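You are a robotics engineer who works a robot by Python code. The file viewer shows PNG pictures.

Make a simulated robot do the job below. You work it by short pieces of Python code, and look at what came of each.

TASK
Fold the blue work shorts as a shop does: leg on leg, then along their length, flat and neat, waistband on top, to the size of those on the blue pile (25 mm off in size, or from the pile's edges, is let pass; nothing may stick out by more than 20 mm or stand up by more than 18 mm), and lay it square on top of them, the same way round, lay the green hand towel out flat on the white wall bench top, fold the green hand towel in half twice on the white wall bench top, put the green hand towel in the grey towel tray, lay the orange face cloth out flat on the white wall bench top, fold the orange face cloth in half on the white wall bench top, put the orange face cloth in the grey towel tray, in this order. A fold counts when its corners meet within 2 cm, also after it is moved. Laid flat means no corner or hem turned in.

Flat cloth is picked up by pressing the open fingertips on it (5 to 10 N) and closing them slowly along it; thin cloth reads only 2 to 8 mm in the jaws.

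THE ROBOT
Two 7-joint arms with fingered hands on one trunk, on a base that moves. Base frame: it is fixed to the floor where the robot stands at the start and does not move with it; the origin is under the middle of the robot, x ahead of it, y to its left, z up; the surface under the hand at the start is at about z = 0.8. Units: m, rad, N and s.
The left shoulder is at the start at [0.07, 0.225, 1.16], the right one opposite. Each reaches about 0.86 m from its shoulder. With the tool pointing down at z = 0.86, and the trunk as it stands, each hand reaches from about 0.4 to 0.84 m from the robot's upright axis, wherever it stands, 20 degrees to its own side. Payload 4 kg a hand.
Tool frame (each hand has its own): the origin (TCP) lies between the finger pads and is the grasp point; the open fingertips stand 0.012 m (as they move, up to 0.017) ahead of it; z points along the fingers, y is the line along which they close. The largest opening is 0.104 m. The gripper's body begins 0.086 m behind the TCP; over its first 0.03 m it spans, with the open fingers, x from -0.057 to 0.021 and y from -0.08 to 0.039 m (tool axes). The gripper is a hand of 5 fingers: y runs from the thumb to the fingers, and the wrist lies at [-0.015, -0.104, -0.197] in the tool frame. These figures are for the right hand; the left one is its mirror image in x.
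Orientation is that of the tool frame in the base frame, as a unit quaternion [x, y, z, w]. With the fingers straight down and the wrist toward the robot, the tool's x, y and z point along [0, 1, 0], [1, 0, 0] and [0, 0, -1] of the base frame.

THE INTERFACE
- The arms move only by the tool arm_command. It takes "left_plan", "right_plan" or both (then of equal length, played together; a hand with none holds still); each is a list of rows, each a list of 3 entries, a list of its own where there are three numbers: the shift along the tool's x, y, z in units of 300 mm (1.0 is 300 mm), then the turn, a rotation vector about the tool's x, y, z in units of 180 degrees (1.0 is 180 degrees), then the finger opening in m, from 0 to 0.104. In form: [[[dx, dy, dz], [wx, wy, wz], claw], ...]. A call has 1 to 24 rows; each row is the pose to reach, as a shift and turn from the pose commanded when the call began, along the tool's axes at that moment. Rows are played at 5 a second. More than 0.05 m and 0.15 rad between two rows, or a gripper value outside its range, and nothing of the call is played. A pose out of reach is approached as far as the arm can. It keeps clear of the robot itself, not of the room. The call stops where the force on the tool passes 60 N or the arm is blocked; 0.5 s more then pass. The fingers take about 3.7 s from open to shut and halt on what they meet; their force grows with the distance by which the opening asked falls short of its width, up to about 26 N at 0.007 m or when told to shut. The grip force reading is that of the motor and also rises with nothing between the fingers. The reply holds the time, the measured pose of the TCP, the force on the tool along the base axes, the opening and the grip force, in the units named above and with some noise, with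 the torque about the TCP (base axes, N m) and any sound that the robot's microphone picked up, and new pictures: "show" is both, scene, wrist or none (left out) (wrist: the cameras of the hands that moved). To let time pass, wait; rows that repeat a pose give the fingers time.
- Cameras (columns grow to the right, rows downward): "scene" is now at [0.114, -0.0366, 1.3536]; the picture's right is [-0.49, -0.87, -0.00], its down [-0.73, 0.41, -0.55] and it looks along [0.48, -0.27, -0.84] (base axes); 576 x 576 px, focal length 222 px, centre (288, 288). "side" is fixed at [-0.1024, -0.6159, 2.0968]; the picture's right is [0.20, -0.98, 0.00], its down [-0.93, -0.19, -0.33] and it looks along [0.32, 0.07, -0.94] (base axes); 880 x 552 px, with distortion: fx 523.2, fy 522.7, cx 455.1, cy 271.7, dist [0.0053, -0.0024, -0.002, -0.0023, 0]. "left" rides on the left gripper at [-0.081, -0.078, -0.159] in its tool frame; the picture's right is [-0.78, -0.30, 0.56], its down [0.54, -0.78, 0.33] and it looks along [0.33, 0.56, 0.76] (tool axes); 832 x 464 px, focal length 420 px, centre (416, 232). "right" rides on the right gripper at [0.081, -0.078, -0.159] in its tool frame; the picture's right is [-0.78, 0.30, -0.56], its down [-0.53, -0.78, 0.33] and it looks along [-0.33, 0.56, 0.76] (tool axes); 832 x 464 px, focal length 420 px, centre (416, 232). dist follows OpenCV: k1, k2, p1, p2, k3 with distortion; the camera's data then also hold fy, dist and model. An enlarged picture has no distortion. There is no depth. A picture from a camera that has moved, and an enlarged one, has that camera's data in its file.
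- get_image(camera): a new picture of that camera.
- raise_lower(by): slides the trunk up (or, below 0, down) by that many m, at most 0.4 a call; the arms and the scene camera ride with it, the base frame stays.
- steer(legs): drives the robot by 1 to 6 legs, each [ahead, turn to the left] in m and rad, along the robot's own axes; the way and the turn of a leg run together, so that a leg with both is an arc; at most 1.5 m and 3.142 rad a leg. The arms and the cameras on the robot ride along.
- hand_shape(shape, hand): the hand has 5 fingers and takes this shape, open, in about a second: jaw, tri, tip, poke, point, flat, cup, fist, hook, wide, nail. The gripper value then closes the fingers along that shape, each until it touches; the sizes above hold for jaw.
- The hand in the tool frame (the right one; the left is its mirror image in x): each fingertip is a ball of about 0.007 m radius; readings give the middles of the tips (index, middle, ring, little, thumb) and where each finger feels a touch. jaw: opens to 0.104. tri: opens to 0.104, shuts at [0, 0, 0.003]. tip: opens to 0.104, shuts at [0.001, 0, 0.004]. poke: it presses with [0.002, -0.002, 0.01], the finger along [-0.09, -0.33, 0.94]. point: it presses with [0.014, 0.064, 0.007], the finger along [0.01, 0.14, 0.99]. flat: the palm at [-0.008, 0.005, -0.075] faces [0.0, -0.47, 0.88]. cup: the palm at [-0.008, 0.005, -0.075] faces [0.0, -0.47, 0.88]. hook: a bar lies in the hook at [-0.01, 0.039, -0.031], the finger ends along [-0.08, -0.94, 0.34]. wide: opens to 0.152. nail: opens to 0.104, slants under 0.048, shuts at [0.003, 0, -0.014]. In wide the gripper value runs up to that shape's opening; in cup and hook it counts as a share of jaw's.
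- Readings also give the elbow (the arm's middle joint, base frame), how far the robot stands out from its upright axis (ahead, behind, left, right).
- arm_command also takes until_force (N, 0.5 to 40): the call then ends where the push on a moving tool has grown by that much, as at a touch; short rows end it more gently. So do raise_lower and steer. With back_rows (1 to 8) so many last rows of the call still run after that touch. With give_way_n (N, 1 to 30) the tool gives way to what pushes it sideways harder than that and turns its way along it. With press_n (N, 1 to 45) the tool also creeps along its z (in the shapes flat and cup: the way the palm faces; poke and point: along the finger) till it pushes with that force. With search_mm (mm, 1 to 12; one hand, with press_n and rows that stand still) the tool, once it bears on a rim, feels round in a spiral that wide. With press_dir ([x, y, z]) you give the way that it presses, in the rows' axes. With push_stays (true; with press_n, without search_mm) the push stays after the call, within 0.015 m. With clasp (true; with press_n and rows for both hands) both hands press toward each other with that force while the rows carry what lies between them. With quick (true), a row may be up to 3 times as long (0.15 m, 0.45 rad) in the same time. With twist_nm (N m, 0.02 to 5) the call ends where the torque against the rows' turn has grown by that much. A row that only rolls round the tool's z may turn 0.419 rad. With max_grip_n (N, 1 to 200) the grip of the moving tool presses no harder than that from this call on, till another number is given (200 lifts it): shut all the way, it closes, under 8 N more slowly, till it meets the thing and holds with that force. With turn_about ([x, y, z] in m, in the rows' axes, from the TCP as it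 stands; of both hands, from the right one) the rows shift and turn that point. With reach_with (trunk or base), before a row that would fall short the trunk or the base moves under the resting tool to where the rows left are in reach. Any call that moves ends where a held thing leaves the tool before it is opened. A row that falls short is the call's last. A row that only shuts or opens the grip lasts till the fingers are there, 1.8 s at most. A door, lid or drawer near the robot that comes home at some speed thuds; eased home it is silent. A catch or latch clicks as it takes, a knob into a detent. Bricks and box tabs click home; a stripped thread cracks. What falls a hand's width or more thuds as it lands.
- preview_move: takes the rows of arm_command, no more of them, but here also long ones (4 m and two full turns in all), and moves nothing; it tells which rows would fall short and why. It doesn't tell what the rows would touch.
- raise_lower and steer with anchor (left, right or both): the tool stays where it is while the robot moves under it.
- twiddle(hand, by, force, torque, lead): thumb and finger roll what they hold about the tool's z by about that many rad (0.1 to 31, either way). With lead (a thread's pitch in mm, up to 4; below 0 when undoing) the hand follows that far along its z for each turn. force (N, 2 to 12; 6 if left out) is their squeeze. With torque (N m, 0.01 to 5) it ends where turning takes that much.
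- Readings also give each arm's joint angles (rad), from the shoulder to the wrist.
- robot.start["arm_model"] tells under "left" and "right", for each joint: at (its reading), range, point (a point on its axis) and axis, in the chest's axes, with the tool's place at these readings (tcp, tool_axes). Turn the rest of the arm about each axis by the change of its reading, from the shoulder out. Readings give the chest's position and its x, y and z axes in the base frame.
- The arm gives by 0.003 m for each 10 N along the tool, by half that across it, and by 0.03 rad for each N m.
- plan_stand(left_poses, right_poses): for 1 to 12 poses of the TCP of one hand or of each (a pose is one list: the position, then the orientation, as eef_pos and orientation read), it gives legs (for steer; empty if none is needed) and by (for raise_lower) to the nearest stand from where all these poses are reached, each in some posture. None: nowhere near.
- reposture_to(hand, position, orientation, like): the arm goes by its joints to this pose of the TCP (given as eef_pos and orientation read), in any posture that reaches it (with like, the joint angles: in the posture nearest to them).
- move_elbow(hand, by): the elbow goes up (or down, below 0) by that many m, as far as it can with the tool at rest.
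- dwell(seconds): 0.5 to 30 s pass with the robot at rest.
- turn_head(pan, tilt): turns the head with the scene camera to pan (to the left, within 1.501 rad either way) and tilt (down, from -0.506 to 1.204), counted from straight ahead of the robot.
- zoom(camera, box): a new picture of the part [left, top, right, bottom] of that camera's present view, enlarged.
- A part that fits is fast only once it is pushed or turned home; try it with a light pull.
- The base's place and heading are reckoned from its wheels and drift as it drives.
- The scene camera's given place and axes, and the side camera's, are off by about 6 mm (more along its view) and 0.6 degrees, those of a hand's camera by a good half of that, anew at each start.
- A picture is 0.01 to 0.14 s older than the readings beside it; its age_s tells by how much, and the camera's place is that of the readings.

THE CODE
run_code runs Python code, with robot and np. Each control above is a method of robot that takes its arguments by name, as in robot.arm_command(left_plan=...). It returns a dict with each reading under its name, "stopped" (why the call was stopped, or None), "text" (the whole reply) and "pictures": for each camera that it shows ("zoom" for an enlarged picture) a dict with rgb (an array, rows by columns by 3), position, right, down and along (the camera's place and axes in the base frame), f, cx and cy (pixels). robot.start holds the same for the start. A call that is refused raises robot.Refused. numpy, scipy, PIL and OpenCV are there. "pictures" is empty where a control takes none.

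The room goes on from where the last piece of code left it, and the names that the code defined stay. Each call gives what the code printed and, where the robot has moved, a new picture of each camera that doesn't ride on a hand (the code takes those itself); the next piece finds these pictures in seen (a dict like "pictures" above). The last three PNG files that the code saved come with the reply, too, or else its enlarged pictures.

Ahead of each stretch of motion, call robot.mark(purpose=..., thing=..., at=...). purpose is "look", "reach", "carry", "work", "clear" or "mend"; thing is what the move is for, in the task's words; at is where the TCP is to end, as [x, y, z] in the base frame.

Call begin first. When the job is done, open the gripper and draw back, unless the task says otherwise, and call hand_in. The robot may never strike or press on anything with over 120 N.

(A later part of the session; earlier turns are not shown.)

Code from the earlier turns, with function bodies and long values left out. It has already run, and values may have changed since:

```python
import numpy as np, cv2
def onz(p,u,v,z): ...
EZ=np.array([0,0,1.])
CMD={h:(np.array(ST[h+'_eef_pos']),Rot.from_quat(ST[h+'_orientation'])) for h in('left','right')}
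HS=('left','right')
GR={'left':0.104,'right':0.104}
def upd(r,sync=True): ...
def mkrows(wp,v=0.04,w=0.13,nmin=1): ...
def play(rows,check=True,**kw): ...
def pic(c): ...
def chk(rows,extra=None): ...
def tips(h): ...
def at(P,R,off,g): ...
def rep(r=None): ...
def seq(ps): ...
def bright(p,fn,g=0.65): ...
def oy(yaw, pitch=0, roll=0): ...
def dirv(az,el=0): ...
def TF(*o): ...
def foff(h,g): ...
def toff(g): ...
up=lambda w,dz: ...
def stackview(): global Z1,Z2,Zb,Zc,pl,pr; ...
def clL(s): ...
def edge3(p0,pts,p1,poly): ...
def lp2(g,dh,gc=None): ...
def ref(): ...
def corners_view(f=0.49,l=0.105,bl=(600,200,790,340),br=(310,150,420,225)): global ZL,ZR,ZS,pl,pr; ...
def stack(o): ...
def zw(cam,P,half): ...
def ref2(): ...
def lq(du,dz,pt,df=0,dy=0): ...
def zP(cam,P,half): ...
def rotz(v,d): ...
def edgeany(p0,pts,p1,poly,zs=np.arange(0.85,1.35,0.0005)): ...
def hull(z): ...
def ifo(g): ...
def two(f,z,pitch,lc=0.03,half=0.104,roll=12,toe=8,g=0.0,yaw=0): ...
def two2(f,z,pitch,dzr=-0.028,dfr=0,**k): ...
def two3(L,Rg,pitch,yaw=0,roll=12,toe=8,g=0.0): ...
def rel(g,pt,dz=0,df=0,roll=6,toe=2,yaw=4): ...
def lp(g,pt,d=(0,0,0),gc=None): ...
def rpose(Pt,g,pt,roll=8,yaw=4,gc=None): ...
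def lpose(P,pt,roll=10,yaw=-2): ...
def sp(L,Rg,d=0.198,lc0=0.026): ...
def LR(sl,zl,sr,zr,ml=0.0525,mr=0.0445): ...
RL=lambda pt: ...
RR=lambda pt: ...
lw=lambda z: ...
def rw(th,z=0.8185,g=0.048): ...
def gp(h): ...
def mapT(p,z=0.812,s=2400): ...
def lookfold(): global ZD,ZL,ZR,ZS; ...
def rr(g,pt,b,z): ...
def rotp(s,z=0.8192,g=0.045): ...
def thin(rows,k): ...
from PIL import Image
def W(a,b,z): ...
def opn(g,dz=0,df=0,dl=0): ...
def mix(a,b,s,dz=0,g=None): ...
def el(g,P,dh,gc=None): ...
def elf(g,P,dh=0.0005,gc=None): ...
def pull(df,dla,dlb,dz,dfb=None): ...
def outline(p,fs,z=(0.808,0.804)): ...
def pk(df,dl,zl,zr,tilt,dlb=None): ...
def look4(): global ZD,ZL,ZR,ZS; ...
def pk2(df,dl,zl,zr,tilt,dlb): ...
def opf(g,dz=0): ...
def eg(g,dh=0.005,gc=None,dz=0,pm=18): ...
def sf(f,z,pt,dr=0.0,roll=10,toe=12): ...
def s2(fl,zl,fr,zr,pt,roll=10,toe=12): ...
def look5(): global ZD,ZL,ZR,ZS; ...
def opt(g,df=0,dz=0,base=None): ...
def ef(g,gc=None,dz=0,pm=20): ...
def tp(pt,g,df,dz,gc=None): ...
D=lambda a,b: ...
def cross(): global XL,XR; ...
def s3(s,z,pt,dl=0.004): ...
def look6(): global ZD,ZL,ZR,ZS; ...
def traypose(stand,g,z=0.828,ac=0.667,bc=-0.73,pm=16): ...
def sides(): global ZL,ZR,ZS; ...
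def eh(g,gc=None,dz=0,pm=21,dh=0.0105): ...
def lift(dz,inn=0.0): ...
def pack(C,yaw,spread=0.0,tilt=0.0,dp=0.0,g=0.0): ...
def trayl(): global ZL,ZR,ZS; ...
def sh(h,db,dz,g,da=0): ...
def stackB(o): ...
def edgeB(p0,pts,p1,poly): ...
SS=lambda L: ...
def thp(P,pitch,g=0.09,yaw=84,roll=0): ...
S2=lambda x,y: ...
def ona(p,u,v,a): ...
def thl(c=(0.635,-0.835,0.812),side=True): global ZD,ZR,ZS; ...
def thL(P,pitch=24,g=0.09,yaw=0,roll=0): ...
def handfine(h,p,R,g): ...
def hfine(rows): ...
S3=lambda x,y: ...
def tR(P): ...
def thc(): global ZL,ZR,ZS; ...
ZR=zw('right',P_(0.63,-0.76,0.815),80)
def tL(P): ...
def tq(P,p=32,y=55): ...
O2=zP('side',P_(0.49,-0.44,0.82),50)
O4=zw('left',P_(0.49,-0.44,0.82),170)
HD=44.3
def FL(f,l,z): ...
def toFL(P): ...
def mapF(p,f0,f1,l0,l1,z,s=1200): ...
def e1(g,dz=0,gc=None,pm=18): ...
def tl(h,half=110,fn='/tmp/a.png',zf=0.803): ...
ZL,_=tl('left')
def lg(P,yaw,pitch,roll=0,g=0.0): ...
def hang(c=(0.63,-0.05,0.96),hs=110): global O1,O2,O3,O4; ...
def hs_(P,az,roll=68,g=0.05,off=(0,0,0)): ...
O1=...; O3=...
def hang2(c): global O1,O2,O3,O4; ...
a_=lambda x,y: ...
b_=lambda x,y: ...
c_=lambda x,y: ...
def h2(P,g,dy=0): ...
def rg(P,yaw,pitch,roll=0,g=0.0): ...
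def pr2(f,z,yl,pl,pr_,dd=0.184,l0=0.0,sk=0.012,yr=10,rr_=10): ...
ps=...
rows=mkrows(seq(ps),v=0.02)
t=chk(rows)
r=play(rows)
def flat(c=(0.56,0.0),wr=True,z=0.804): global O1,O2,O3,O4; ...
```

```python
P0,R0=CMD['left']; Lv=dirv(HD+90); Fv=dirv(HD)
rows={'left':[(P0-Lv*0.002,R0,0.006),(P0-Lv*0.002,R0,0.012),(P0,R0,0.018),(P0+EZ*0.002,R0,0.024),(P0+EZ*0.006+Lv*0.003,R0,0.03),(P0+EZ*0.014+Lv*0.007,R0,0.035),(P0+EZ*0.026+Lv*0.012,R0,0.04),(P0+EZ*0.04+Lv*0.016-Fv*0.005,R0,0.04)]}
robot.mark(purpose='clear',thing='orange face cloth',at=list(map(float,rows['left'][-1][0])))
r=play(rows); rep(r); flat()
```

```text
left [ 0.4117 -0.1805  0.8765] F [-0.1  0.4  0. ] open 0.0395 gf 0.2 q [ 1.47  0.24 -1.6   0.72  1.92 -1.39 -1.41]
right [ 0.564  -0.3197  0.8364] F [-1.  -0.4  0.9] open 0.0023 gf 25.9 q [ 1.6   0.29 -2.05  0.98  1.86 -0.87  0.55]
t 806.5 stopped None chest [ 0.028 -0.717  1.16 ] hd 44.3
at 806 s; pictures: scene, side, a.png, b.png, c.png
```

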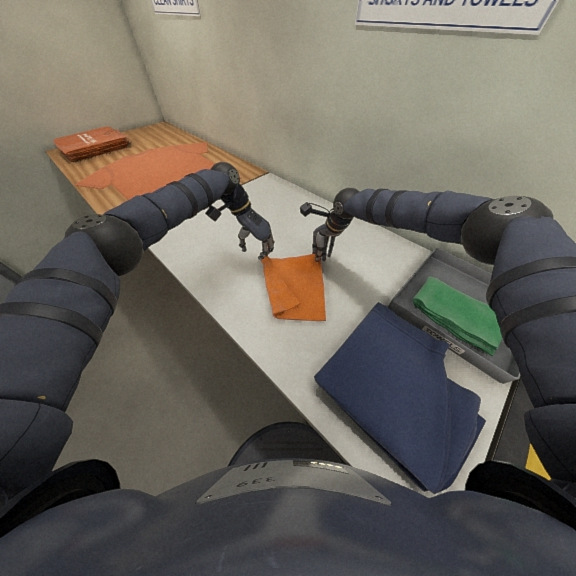

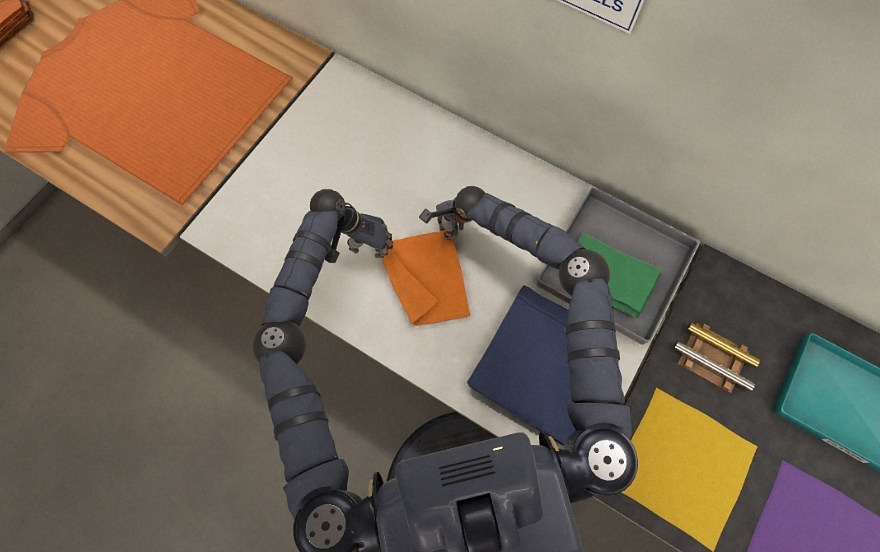

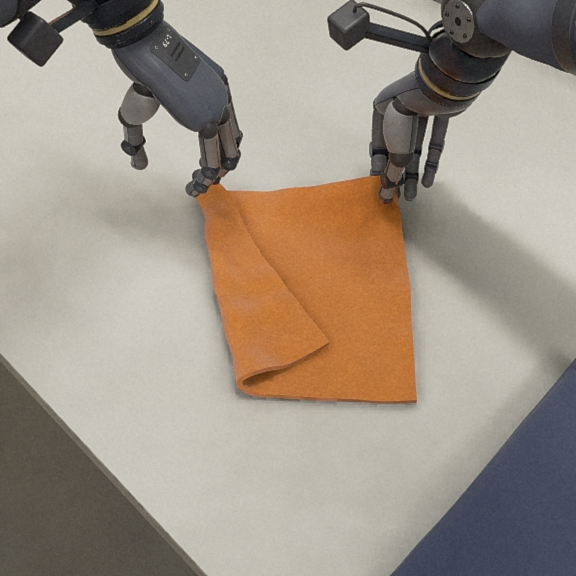

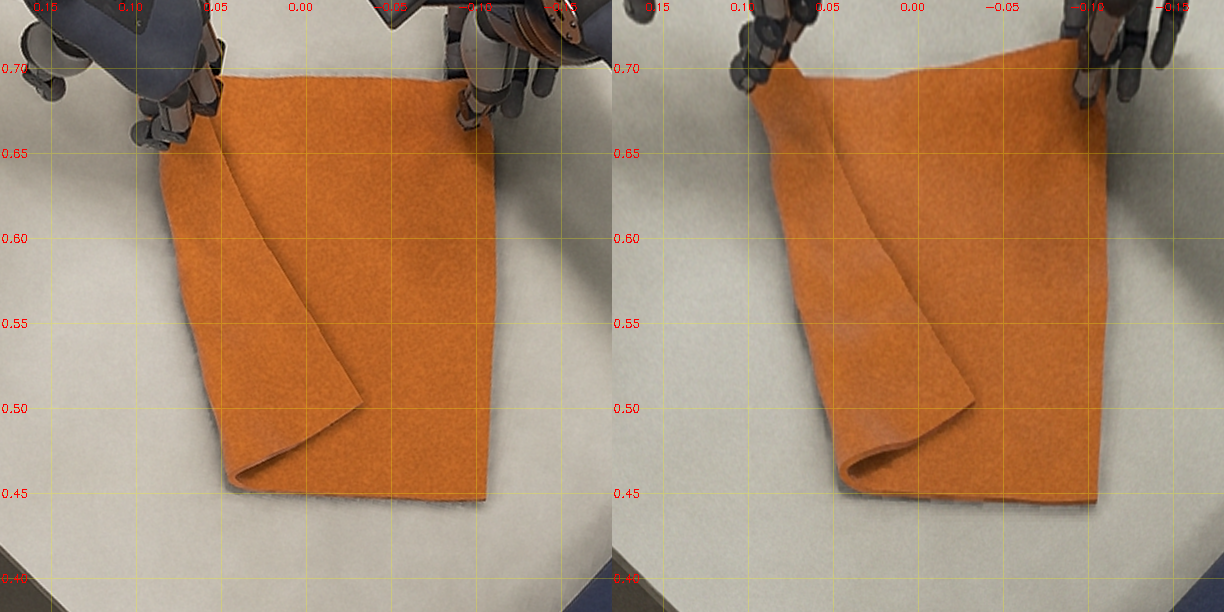

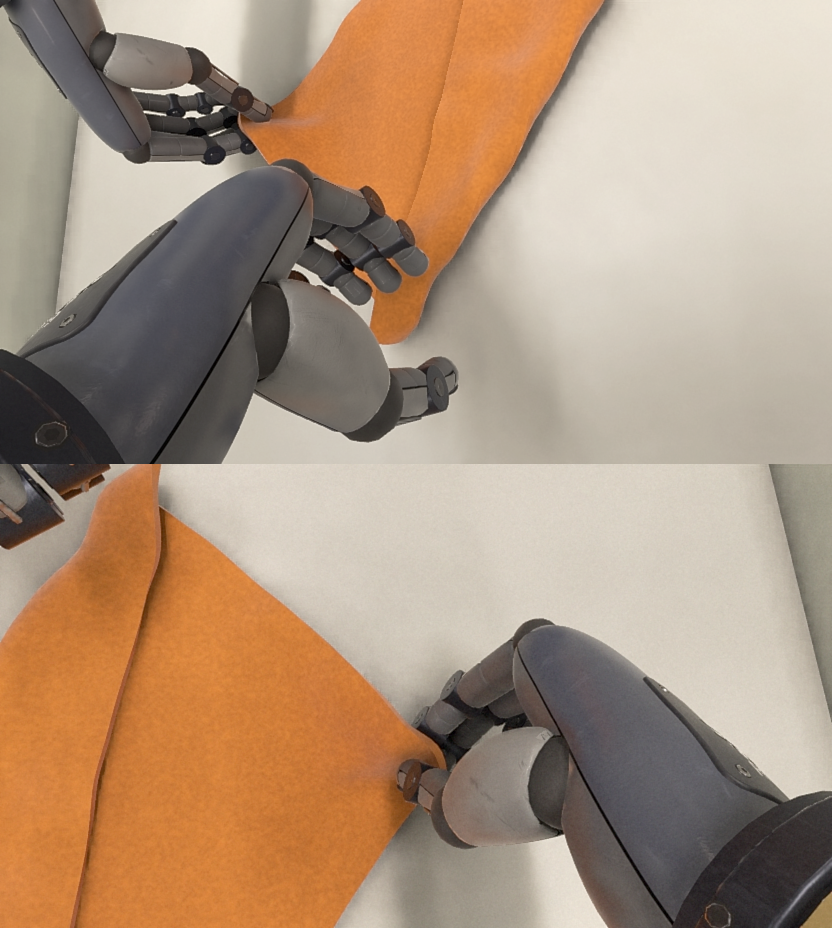

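```python
def fs(P,pitch=-28,g=0.10,yaw=-72): return at(FL(*P),oy(HD+yaw,pitch,0),foff('left',g),g)
w1=[fs((0.60,0.02,0.872),-22,0.07,-88),fs((0.545,-0.038,0.84)),fs((0.536,-0.044,0.8205)),fs((0.535,-0.040,0.8148))]
w2=[fs((0.530,-0.015,0.8146)),fs((0.522,0.02,0.8165)),fs((0.512,0.06,0.818),yaw=-76),fs((0.503,0.10,0.8205),yaw=-80),fs((0.497,0.13,0.826),yaw=-82),fs((0.495,0.155,0.838),-26,yaw=-82)]
rows=mkrows({'left':w1},v=0.016); cr=(*CMD['right'],0.0)
CM0=dict(CMD); G0=dict(GR); CMD['left']=w1[-1][:2]; GR['left']=0.1; r2=mkrows({'left':w2},v=0.016); CMD.update(CM0); GR.update(G0)
print(len(rows['left']),len(r2['left']),chk(thin(rows,2),thin(r2,1)),hfine({'left':rows['left']+r2['left'],'right':[cr]*40}).min())
```

```text
13 13 every row is in reach 0.028
at 806 s; pictures: scene, side
```

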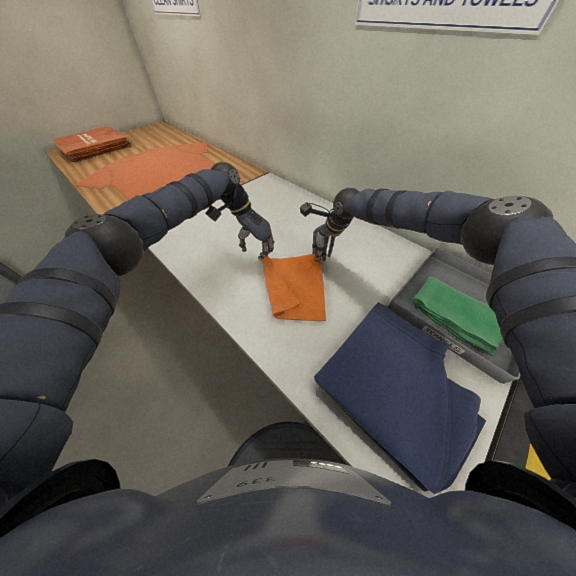

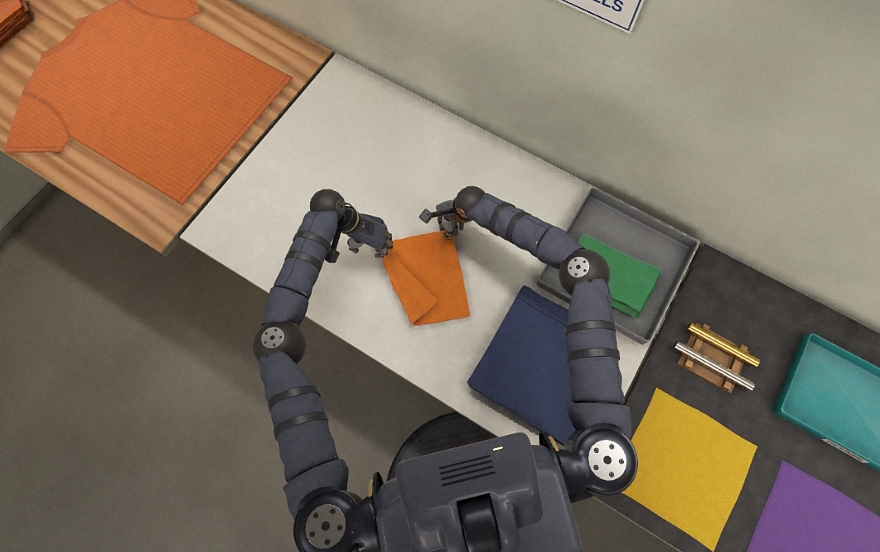

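```python
robot.mark(purpose='reach',thing='turned-in flap of the orange face cloth',at=list(map(float,w1[-1][0])))
r=play(rows); print(np.array([toFL(x) for x in tips('left')]).round(4),r['left_force'])
dz=0.8140-min(toFL(x)[2] for x in tips('left')[:2]); print(dz); dz=float(np.clip(dz,-0.002,0.002))
w2=[up(w,dz) for w in w2]
robot.mark(purpose='work',thing='turned-in flap of the orange face cloth',at=list(map(float,w2[-1][0])))
r=play(mkrows({'left':w2[:3]},v=0.015)); rep(r); flat()
```

```text
[[ 0.5178 -0.0442  0.8152]
 [ 0.5351 -0.0391  0.8148]
 [ 0.5515 -0.038   0.8175]
 [ 0.5679 -0.039   0.8343]
 [ 0.4931  0.0522  0.8706]] [0.1, -0.3, 1.4]
-0.0007565962994735553
left [ 0.303  -0.2983  0.8471] F [-0.9 -1.4  0.9] open 0.0961 gf 0.0 q [ 1.6   0.53 -1.87  1.69  1.58 -1.13 -0.18]
right [ 0.5637 -0.3197  0.8364] F [-0.3 -0.3  0.5] open 0.0023 gf 26.5 q [ 1.6   0.29 -2.05  0.99  1.86 -0.87  0.55]
t 811.3 stopped None chest [ 0.028 -0.716  1.157] hd 44.3
at 811 s; pictures: scene, side, a.png, b.png, c.png
```

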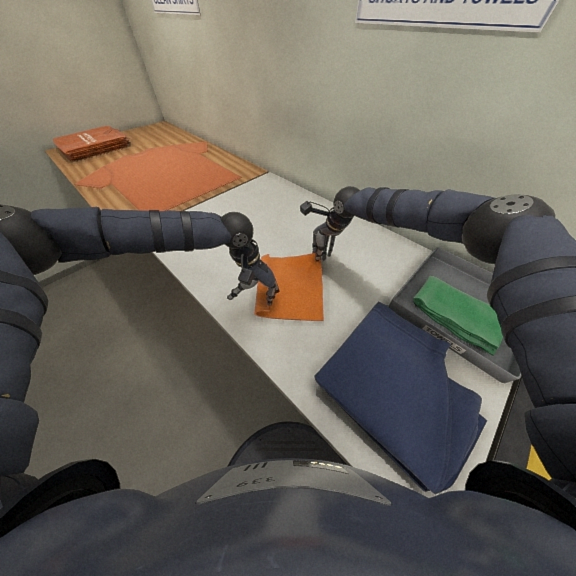

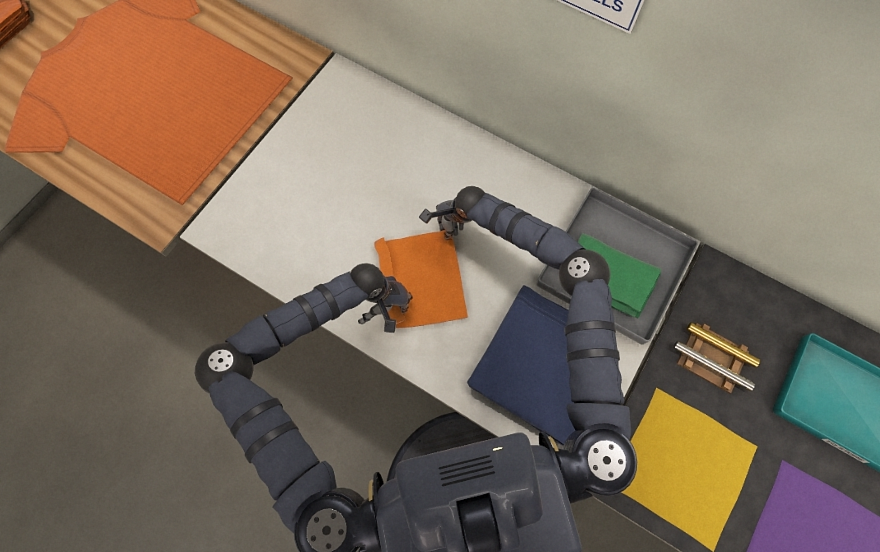

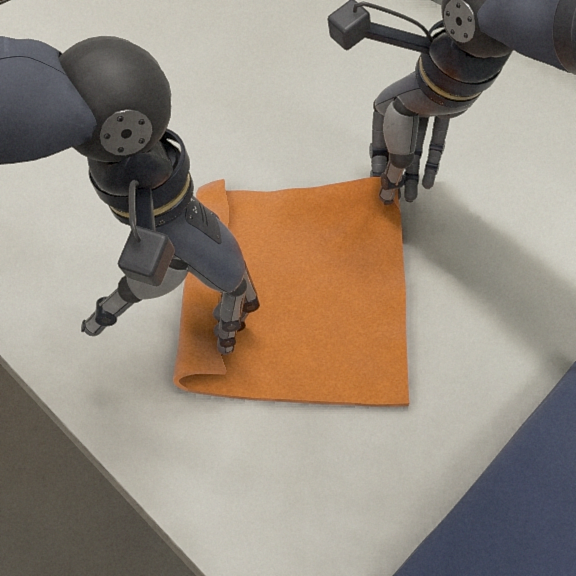

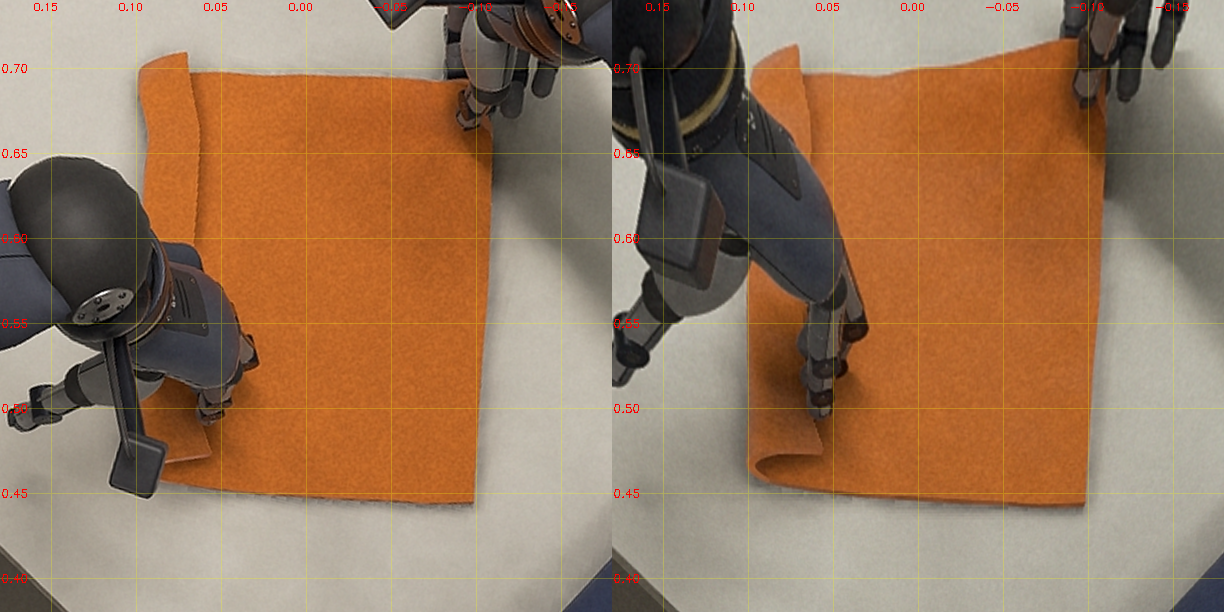

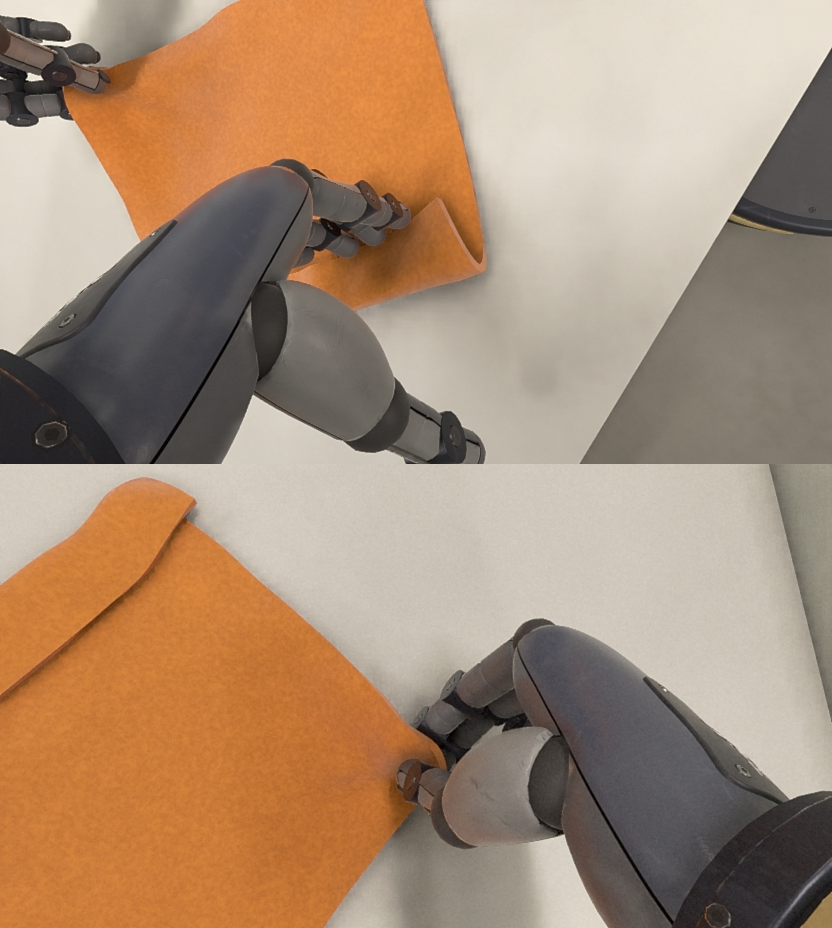

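```python
w3=[fs((0.516,0.095,0.8185),yaw=-82),fs((0.521,0.125,0.822),yaw=-86),fs((0.526,0.15,0.826),-27,yaw=-88),fs((0.532,0.172,0.84),-25,yaw=-88)]
r=play(mkrows({'left':w3},v=0.014)); rep(r); flat()
```

```text
left [ 0.2417 -0.1934  0.868 ] F [ 0.6 -1.3  0.4] open 0.0961 gf 0.0 q [ 1.6   0.79 -1.82  1.63  1.72 -1.18 -0.75]
right [ 0.5634 -0.3197  0.8365] F [0.1 0.  0.1] open 0.0023 gf 26.4 q [ 1.59  0.28 -2.05  0.98  1.86 -0.86  0.55]
t 813.4 stopped None chest [ 0.027 -0.716  1.162] hd 44.3
at 813 s; pictures: scene, side, a.png, b.png, c.png
```

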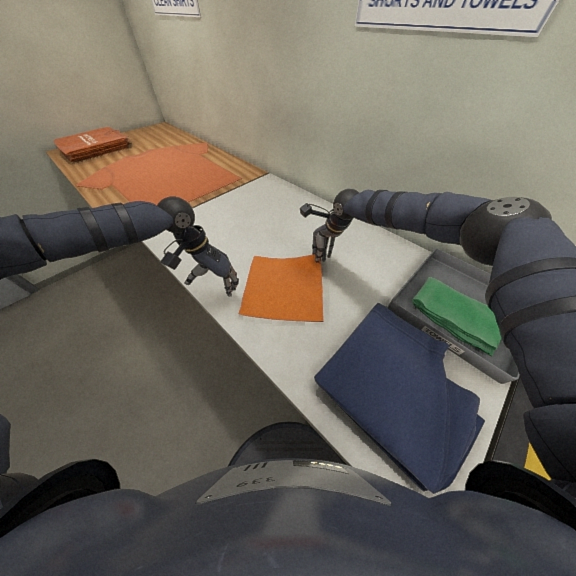

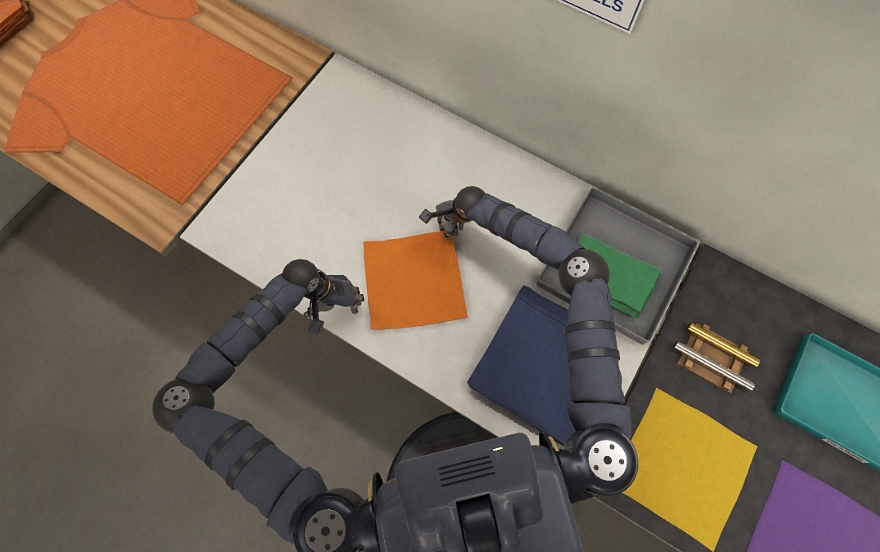

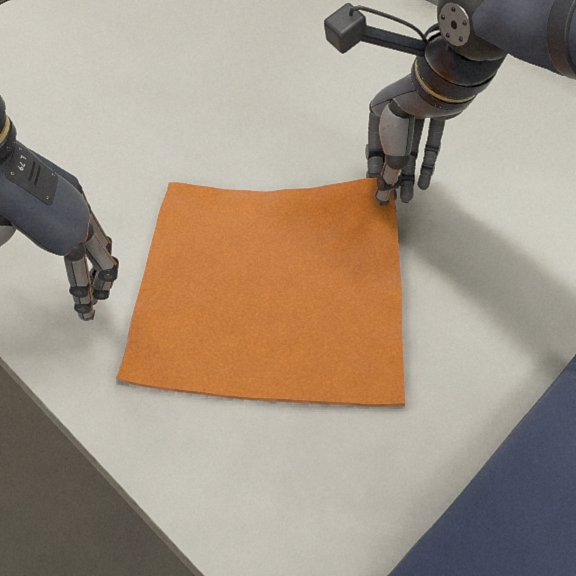

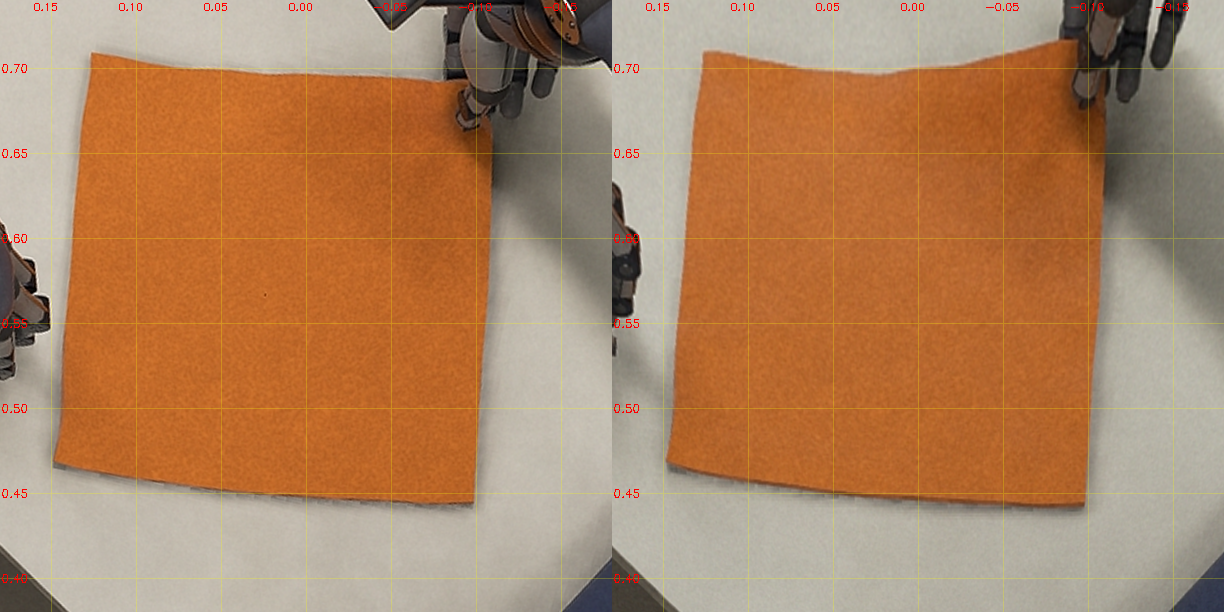

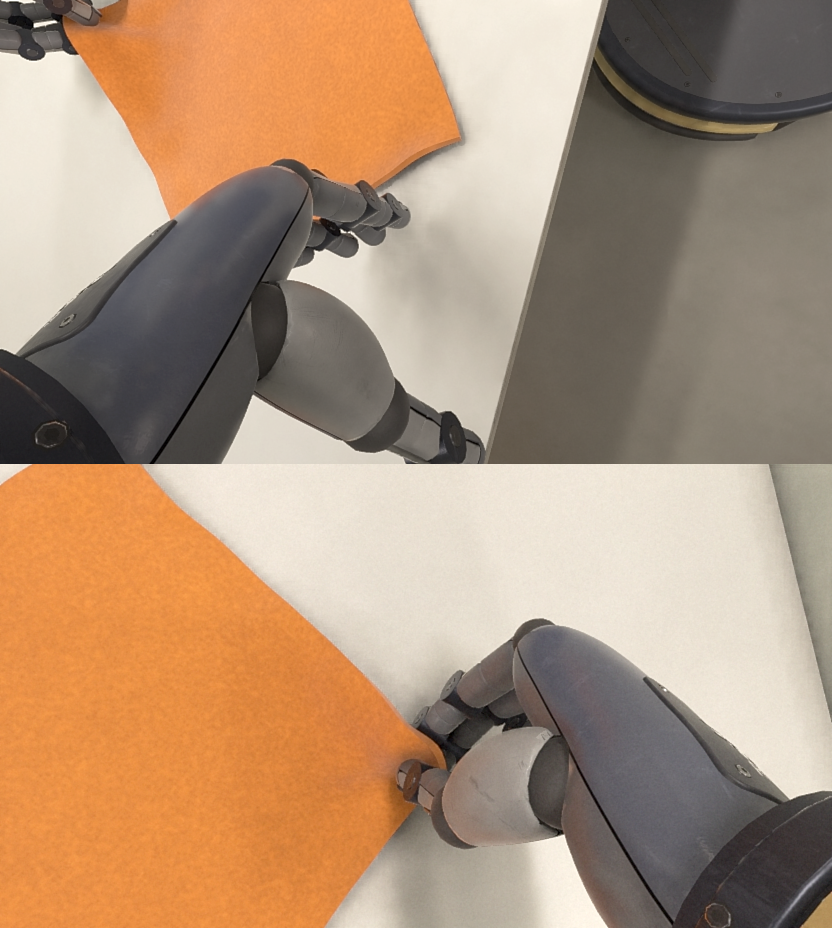

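```python
P0,R0=CMD['right']; Fo=P0+R0.apply(foff('right',0.002)); print(toFL(Fo))
def ro(g,df,dz,dl=0): return at(Fo+Fv*df+EZ*dz+Lv*dl,R0,foff('right',g),g)
wr=[ro(0.006,0.002,-0.004),ro(0.012,0.003,-0.008),ro(0.018,0.004,-0.01),ro(0.024,0.006,-0.011),ro(0.03,0.012,-0.012,-0.002),ro(0.035,0.022,-0.012,-0.005),ro(0.04,0.034,-0.011,-0.008),ro(0.04,0.045,-0.004,-0.01),ro(0.04,0.052,0.008,-0.012),ro(0.04,0.055,0.022,-0.012)]
c0=(*CMD['left'],0.1); e=at(FL(0.66,0.135,0.865),oy(HD-12,-5,-5),toff(0.045),0.045)
wl=[mix(c0,e,s,dz=0.025*np.sin(np.pi*s),g=0.1-0.055*s) for s in np.linspace(0.1,1,10)]
rows={'left':wl,'right':wr}; print(chk(rows),hfine(rows))
robot.mark(purpose='clear',thing='orange face cloth',at=list(map(float,wr[-1][0])))
r=play(rows); rep(r); flat((0.58,0.0))
```

```text
[ 0.66831067 -0.10164307  0.82842924]
every row is in reach [0.191 0.181 0.168 0.158 0.154 0.154 0.15  0.133 0.115 0.095]
left [ 0.4301 -0.1407  0.8646] F [-0.6  1.  -0.1] open 0.0448 gf 0.1 q [ 1.56  0.48 -1.86  1.2   1.4  -0.78  0.67]
right [ 0.6015 -0.3044  0.8649] F [-0.7 -0.6 -1.3] open 0.0384 gf 0.0 q [ 1.57  0.21 -1.97  0.71  1.94 -0.99  0.35]
t 815.9 stopped None chest [ 0.028 -0.716  1.16 ] hd 44.3
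at 816 s; pictures: scene, side, a.png, b.png, c.png
```

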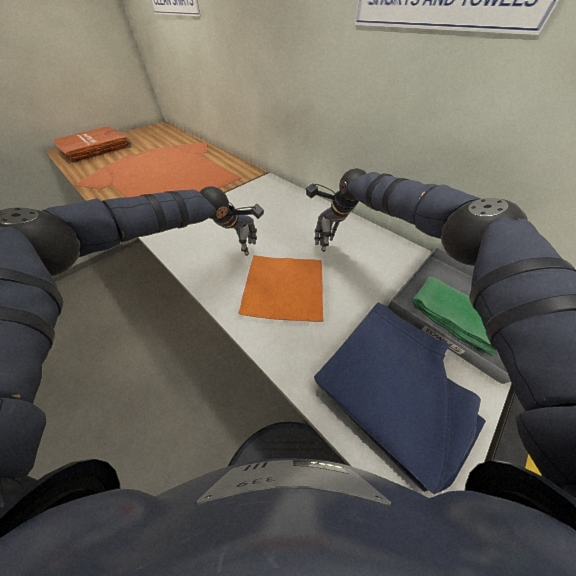

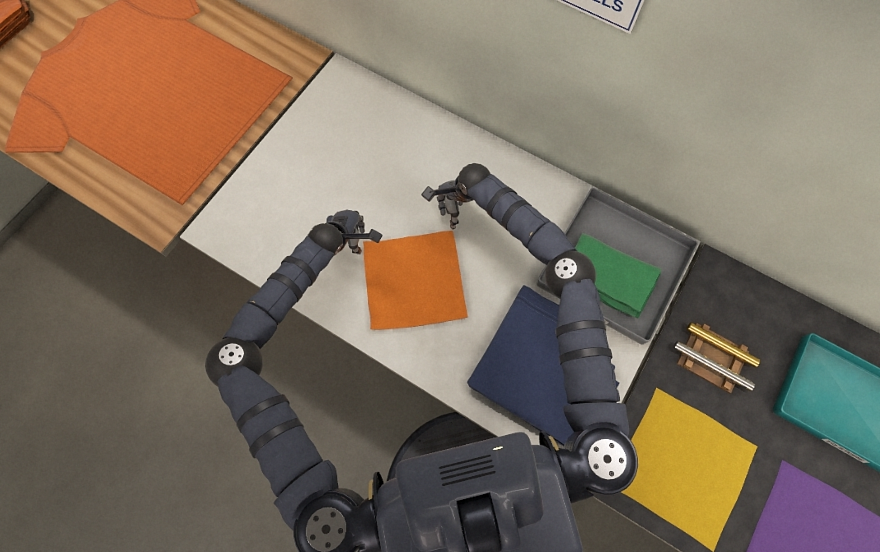

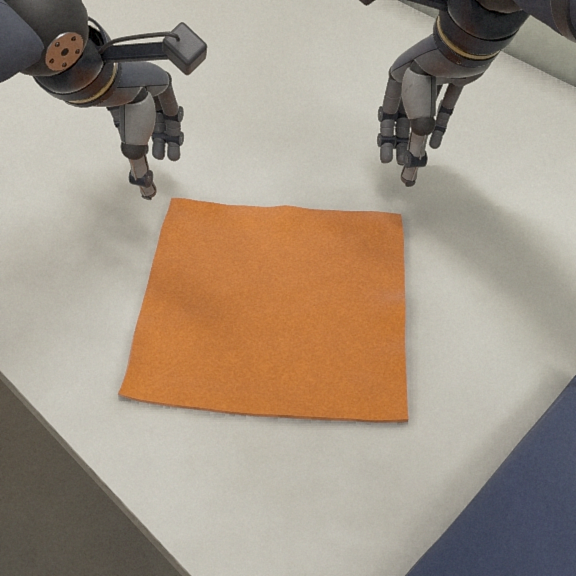

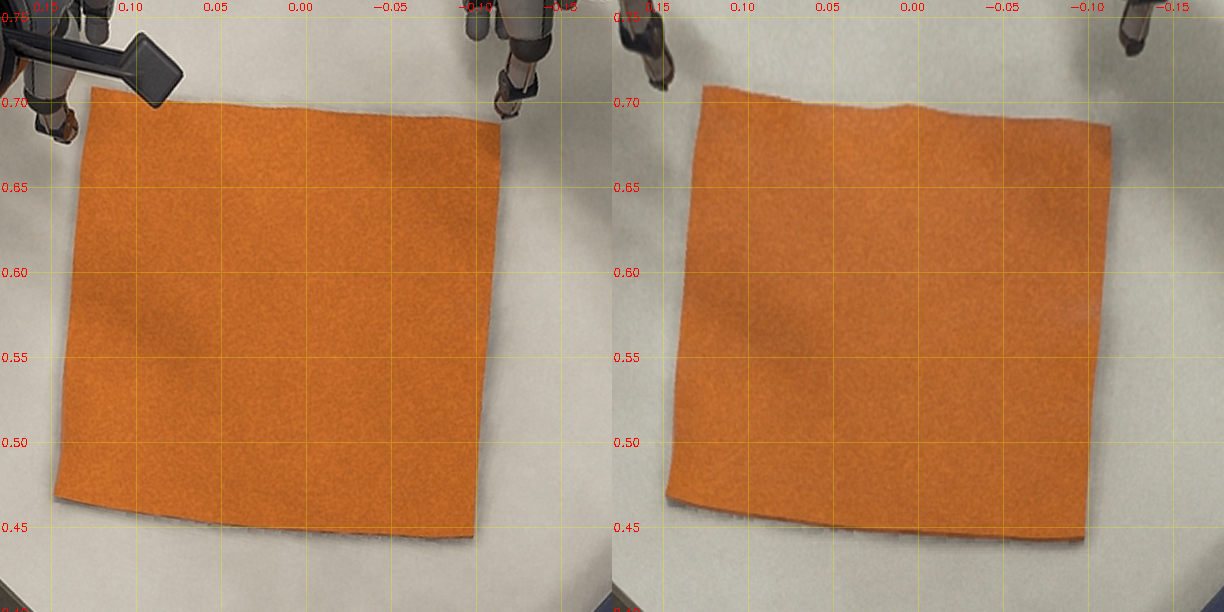

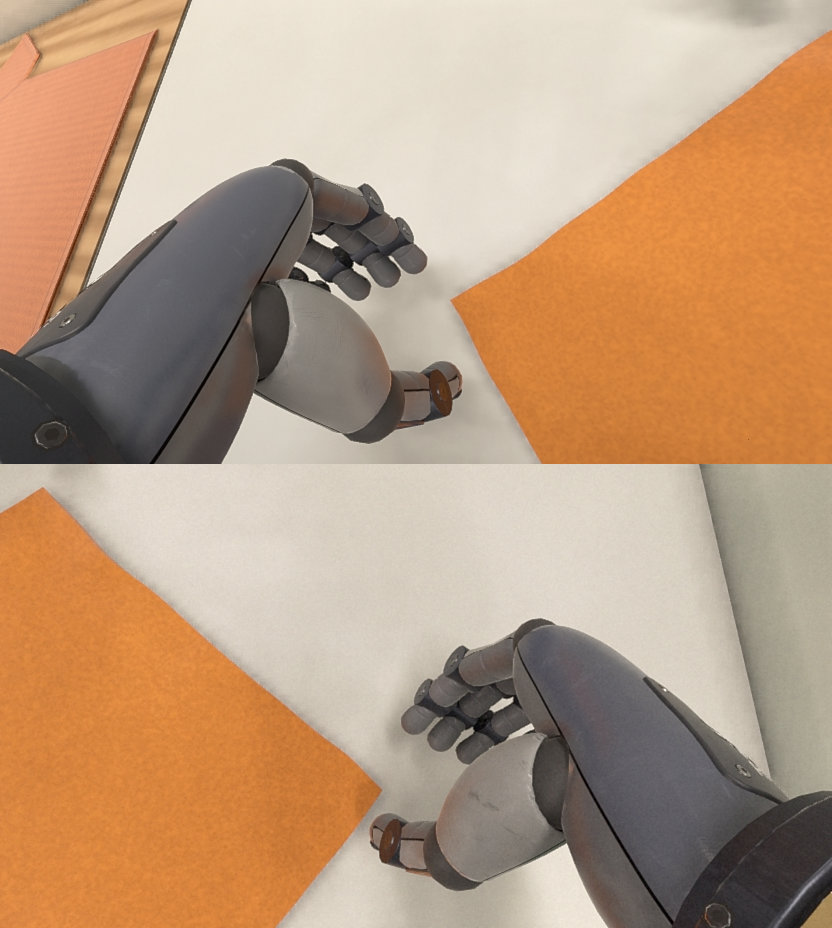

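```python
r=robot.dwell(seconds=1.0); upd(r,False)
print('FL',toFL(onz(O4,451,300,0.803)).round(4),toFL(onz(O1,172,198,0.803)).round(4))
print('FR',toFL(onz(O3,382,790-464,0.803)).round(4),toFL(onz(O1,402,214,0.803)).round(4))
print('NL',toFL(onz(O1,118,394,0.804)).round(4),'NR',toFL(onz(O1,408,420,0.803)).round(4))
PIN={'left':FL(0.6755,0.1125,0.8112),'right':FL(0.6565,-0.0945,0.8112)}; YW={'left':HD-10,'right':HD+0}; RO={'left':-4,'right':4}
def tg(d,zt,dz=0,gc=None):
    # thumb pinned at PIN; middle fingertip at distance d and told height zt
    o={}
    for h in HS:
        g=max(d-0.015,0.0); pt=np.degrees(np.arcsin((zt-PIN[h][2]+0.0015)/max(d,0.02)))
        w=at(PIN[h]+EZ*dz,oy(YW[h],pt,RO[h]),toff(g),g); o[h]=(w[0],w[1],g if gc is None else gc)
    return o
ps=[tg(0.054,0.809,0.025),tg(0.054,0.809,0.008)]
rows=mkrows(seq(ps),v=0.014); print(len(rows['left']),chk(rows,seq([tg(0.054,0.809),tg(0.022,0.819)])),hfine(rows),hfine(seq([tg(0.022,0.819)])))
for h in HS: w=tg(0.054,0.809)[h]; print([toFL(w[0]+w[1].apply(v)).round(4) for v in (toff(w[2]),foff(h,w[2]),np.array([0.006*(1 if h=='right' else -1),0.007+w[2]/2,0.003]))])
```

```text
FL [0.7095 0.1268 0.803 ] [0.7101 0.1258 0.803 ]
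FR [ 0.6876 -0.1143  0.803 ] [ 0.6866 -0.115   0.803 ]
NL [0.4685 0.1485 0.804 ] NR [ 0.4441 -0.0981  0.803 ]
5 every row is in reach [0.069 0.044 0.026 0.02  0.02 ] [0.035]
[array([0.6755, 0.1125, 0.8112]), array([0.7305, 0.1139, 0.8087]), array([0.7276, 0.0972, 0.8109])]
[array([ 0.6565, -0.0945,  0.8112]), array([ 0.7105, -0.1054,  0.8087]), array([ 0.7105, -0.0885,  0.8109])]
at 817 s; pictures: scene, side
```

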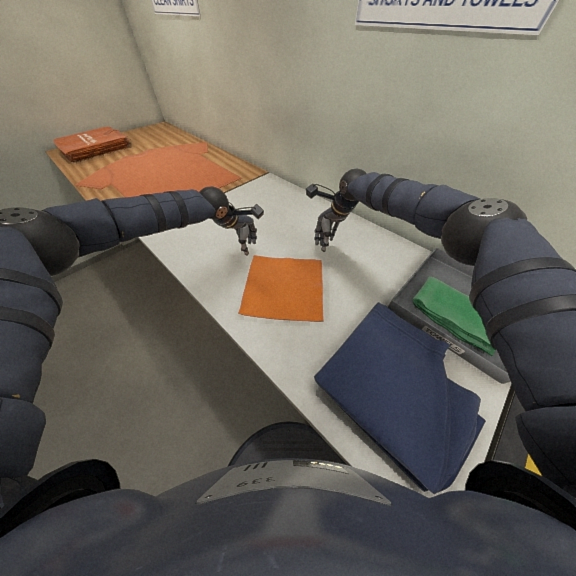

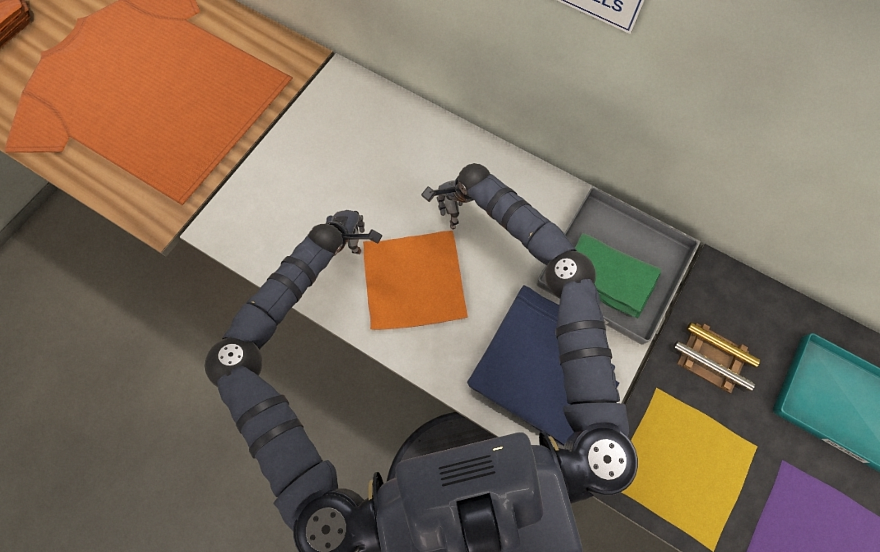

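```python
ps=[tg(0.054,0.8105,0.025),tg(0.054,0.8105,0.008)]
rows=mkrows(seq(ps),v=0.014); ex=seq([tg(0.054,0.8105,0.003),tg(0.054,0.8105,-0.0005),tg(0.054,0.8105,-0.0015),tg(0.054,0.8105,-0.0015)])
rows={h:rows[h]+ex[h] for h in HS}
robot.mark(purpose='reach',thing='far corners of the orange face cloth',at=list(map(float,rows['right'][-1][0])))
r=play(rows); rep(r)
def both(half=100):
    global ZL,ZR
    ZL,a=tl('left',half,None); ZR,b=tl('right',half,None); Image.fromarray(np.vstack([a,b])).save('/tmp/a.png')
both()
```

```text
left [ 0.4528 -0.1475  0.815 ] F [0.7 0.6 2.9] open 0.0399 gf 0.0 q [ 1.48  0.41 -1.94  1.16  1.14 -0.63  0.93]
right [ 0.5814 -0.3052  0.8147] F [-0.1 -0.6  4.9] open 0.0388 gf 0.2 q [ 1.62  0.32 -2.18  1.26  1.05 -0.67  1.42]
t 818.9 stopped None chest [ 0.027 -0.717  1.162] hd 44.3
left [[0.7259, 0.0977, 0.812], [0.7299, 0.114, 0.8111], [0.7329, 0.13, 0.8139], [0.7388, 0.1461, 0.825], [0.675, 0.1121, 0.8121]]
right [[0.7108, -0.0879, 0.8117], [0.7101, -0.1058, 0.8107], [0.7106, -0.1212, 0.8133], [0.7134, -0.1379, 0.8236], [0.6553, -0.0947, 0.8115]]
at 819 s; pictures: scene, side, a.png
```

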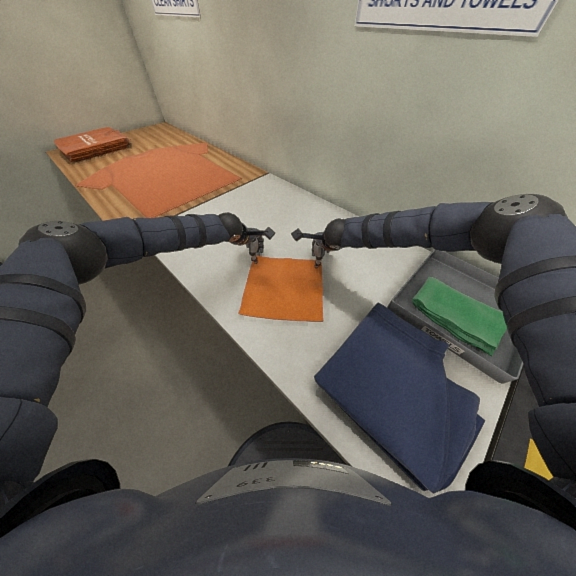

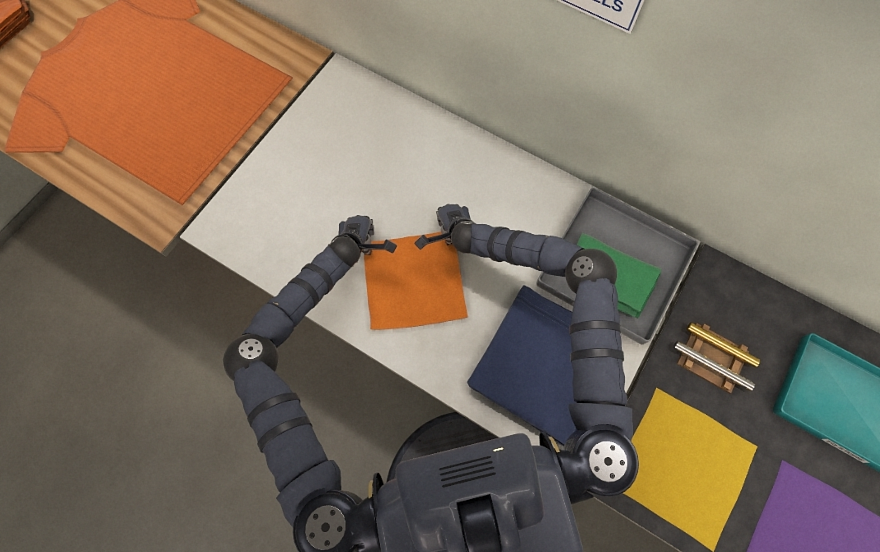

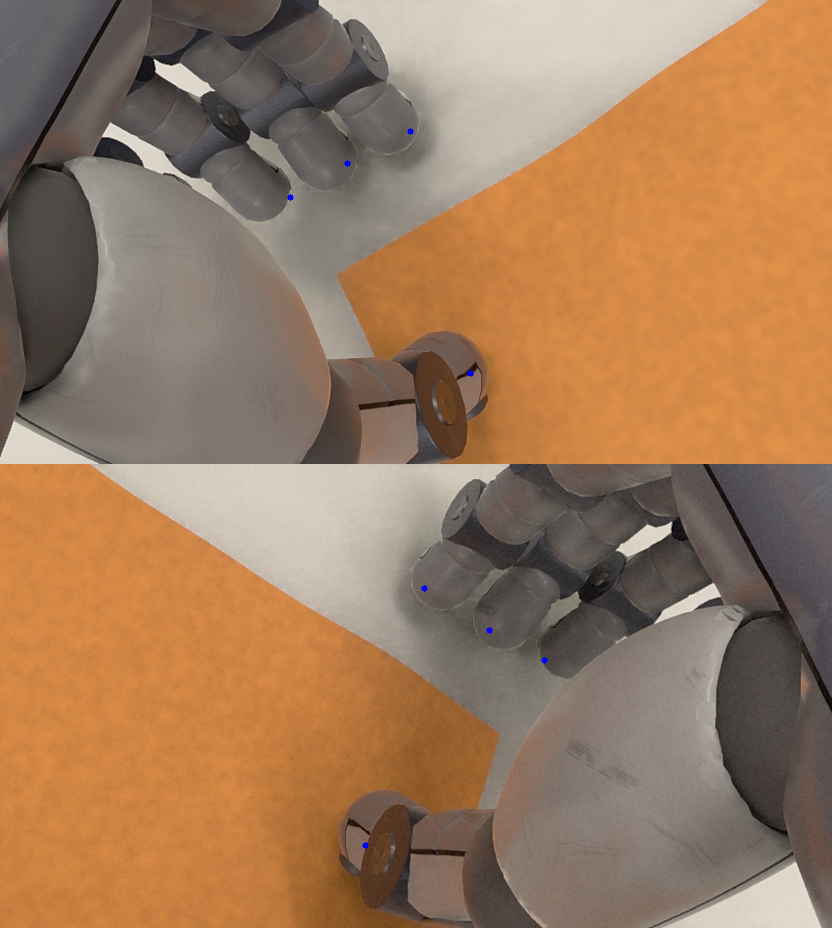

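```python
ps=[tg(d,z,-0.0016) for d,z in ((0.049,0.8098),(0.044,0.8096),(0.040,0.8102),(0.036,0.8128),(0.032,0.816),(0.028,0.8185))]
rows=seq(ps); print(chk(rows),hfine(rows))
robot.mark(purpose='work',thing='far corners of the orange face cloth',at=list(map(float,rows['right'][-1][0])))
r=play(rows,max_grip_n=12); rep(r); both()
```

```text
every row is in reach [0.021 0.021 0.022 0.025 0.028 0.032]
left [ 0.4405 -0.1556  0.8173] F [0.3 0.7 0.9] open 0.0152 gf 11.5 q [ 1.35  0.58 -1.82  1.46  0.34 -0.64  1.5 ]
right [ 0.571  -0.3157  0.8169] F [-1.2 -1.5  1.3] open 0.0144 gf 9.4 q [ 1.51  0.44 -2.08  1.53  0.33 -0.87  1.88]
t 820.6 stopped None chest [ 0.028 -0.716  1.16 ] hd 44.3
left [[0.6984, 0.1025, 0.8182], [0.7016, 0.1193, 0.8179], [0.7027, 0.1355, 0.8189], [0.7043, 0.1516, 0.8301], [0.6785, 0.1114, 0.8134]]
right [[0.678, -0.0885, 0.8179], [0.6815, -0.1052, 0.817], [0.678, -0.1214, 0.818], [0.6761, -0.138, 0.8288], [0.6616, -0.0937, 0.8141]]
at 821 s; pictures: scene, side, a.png
```

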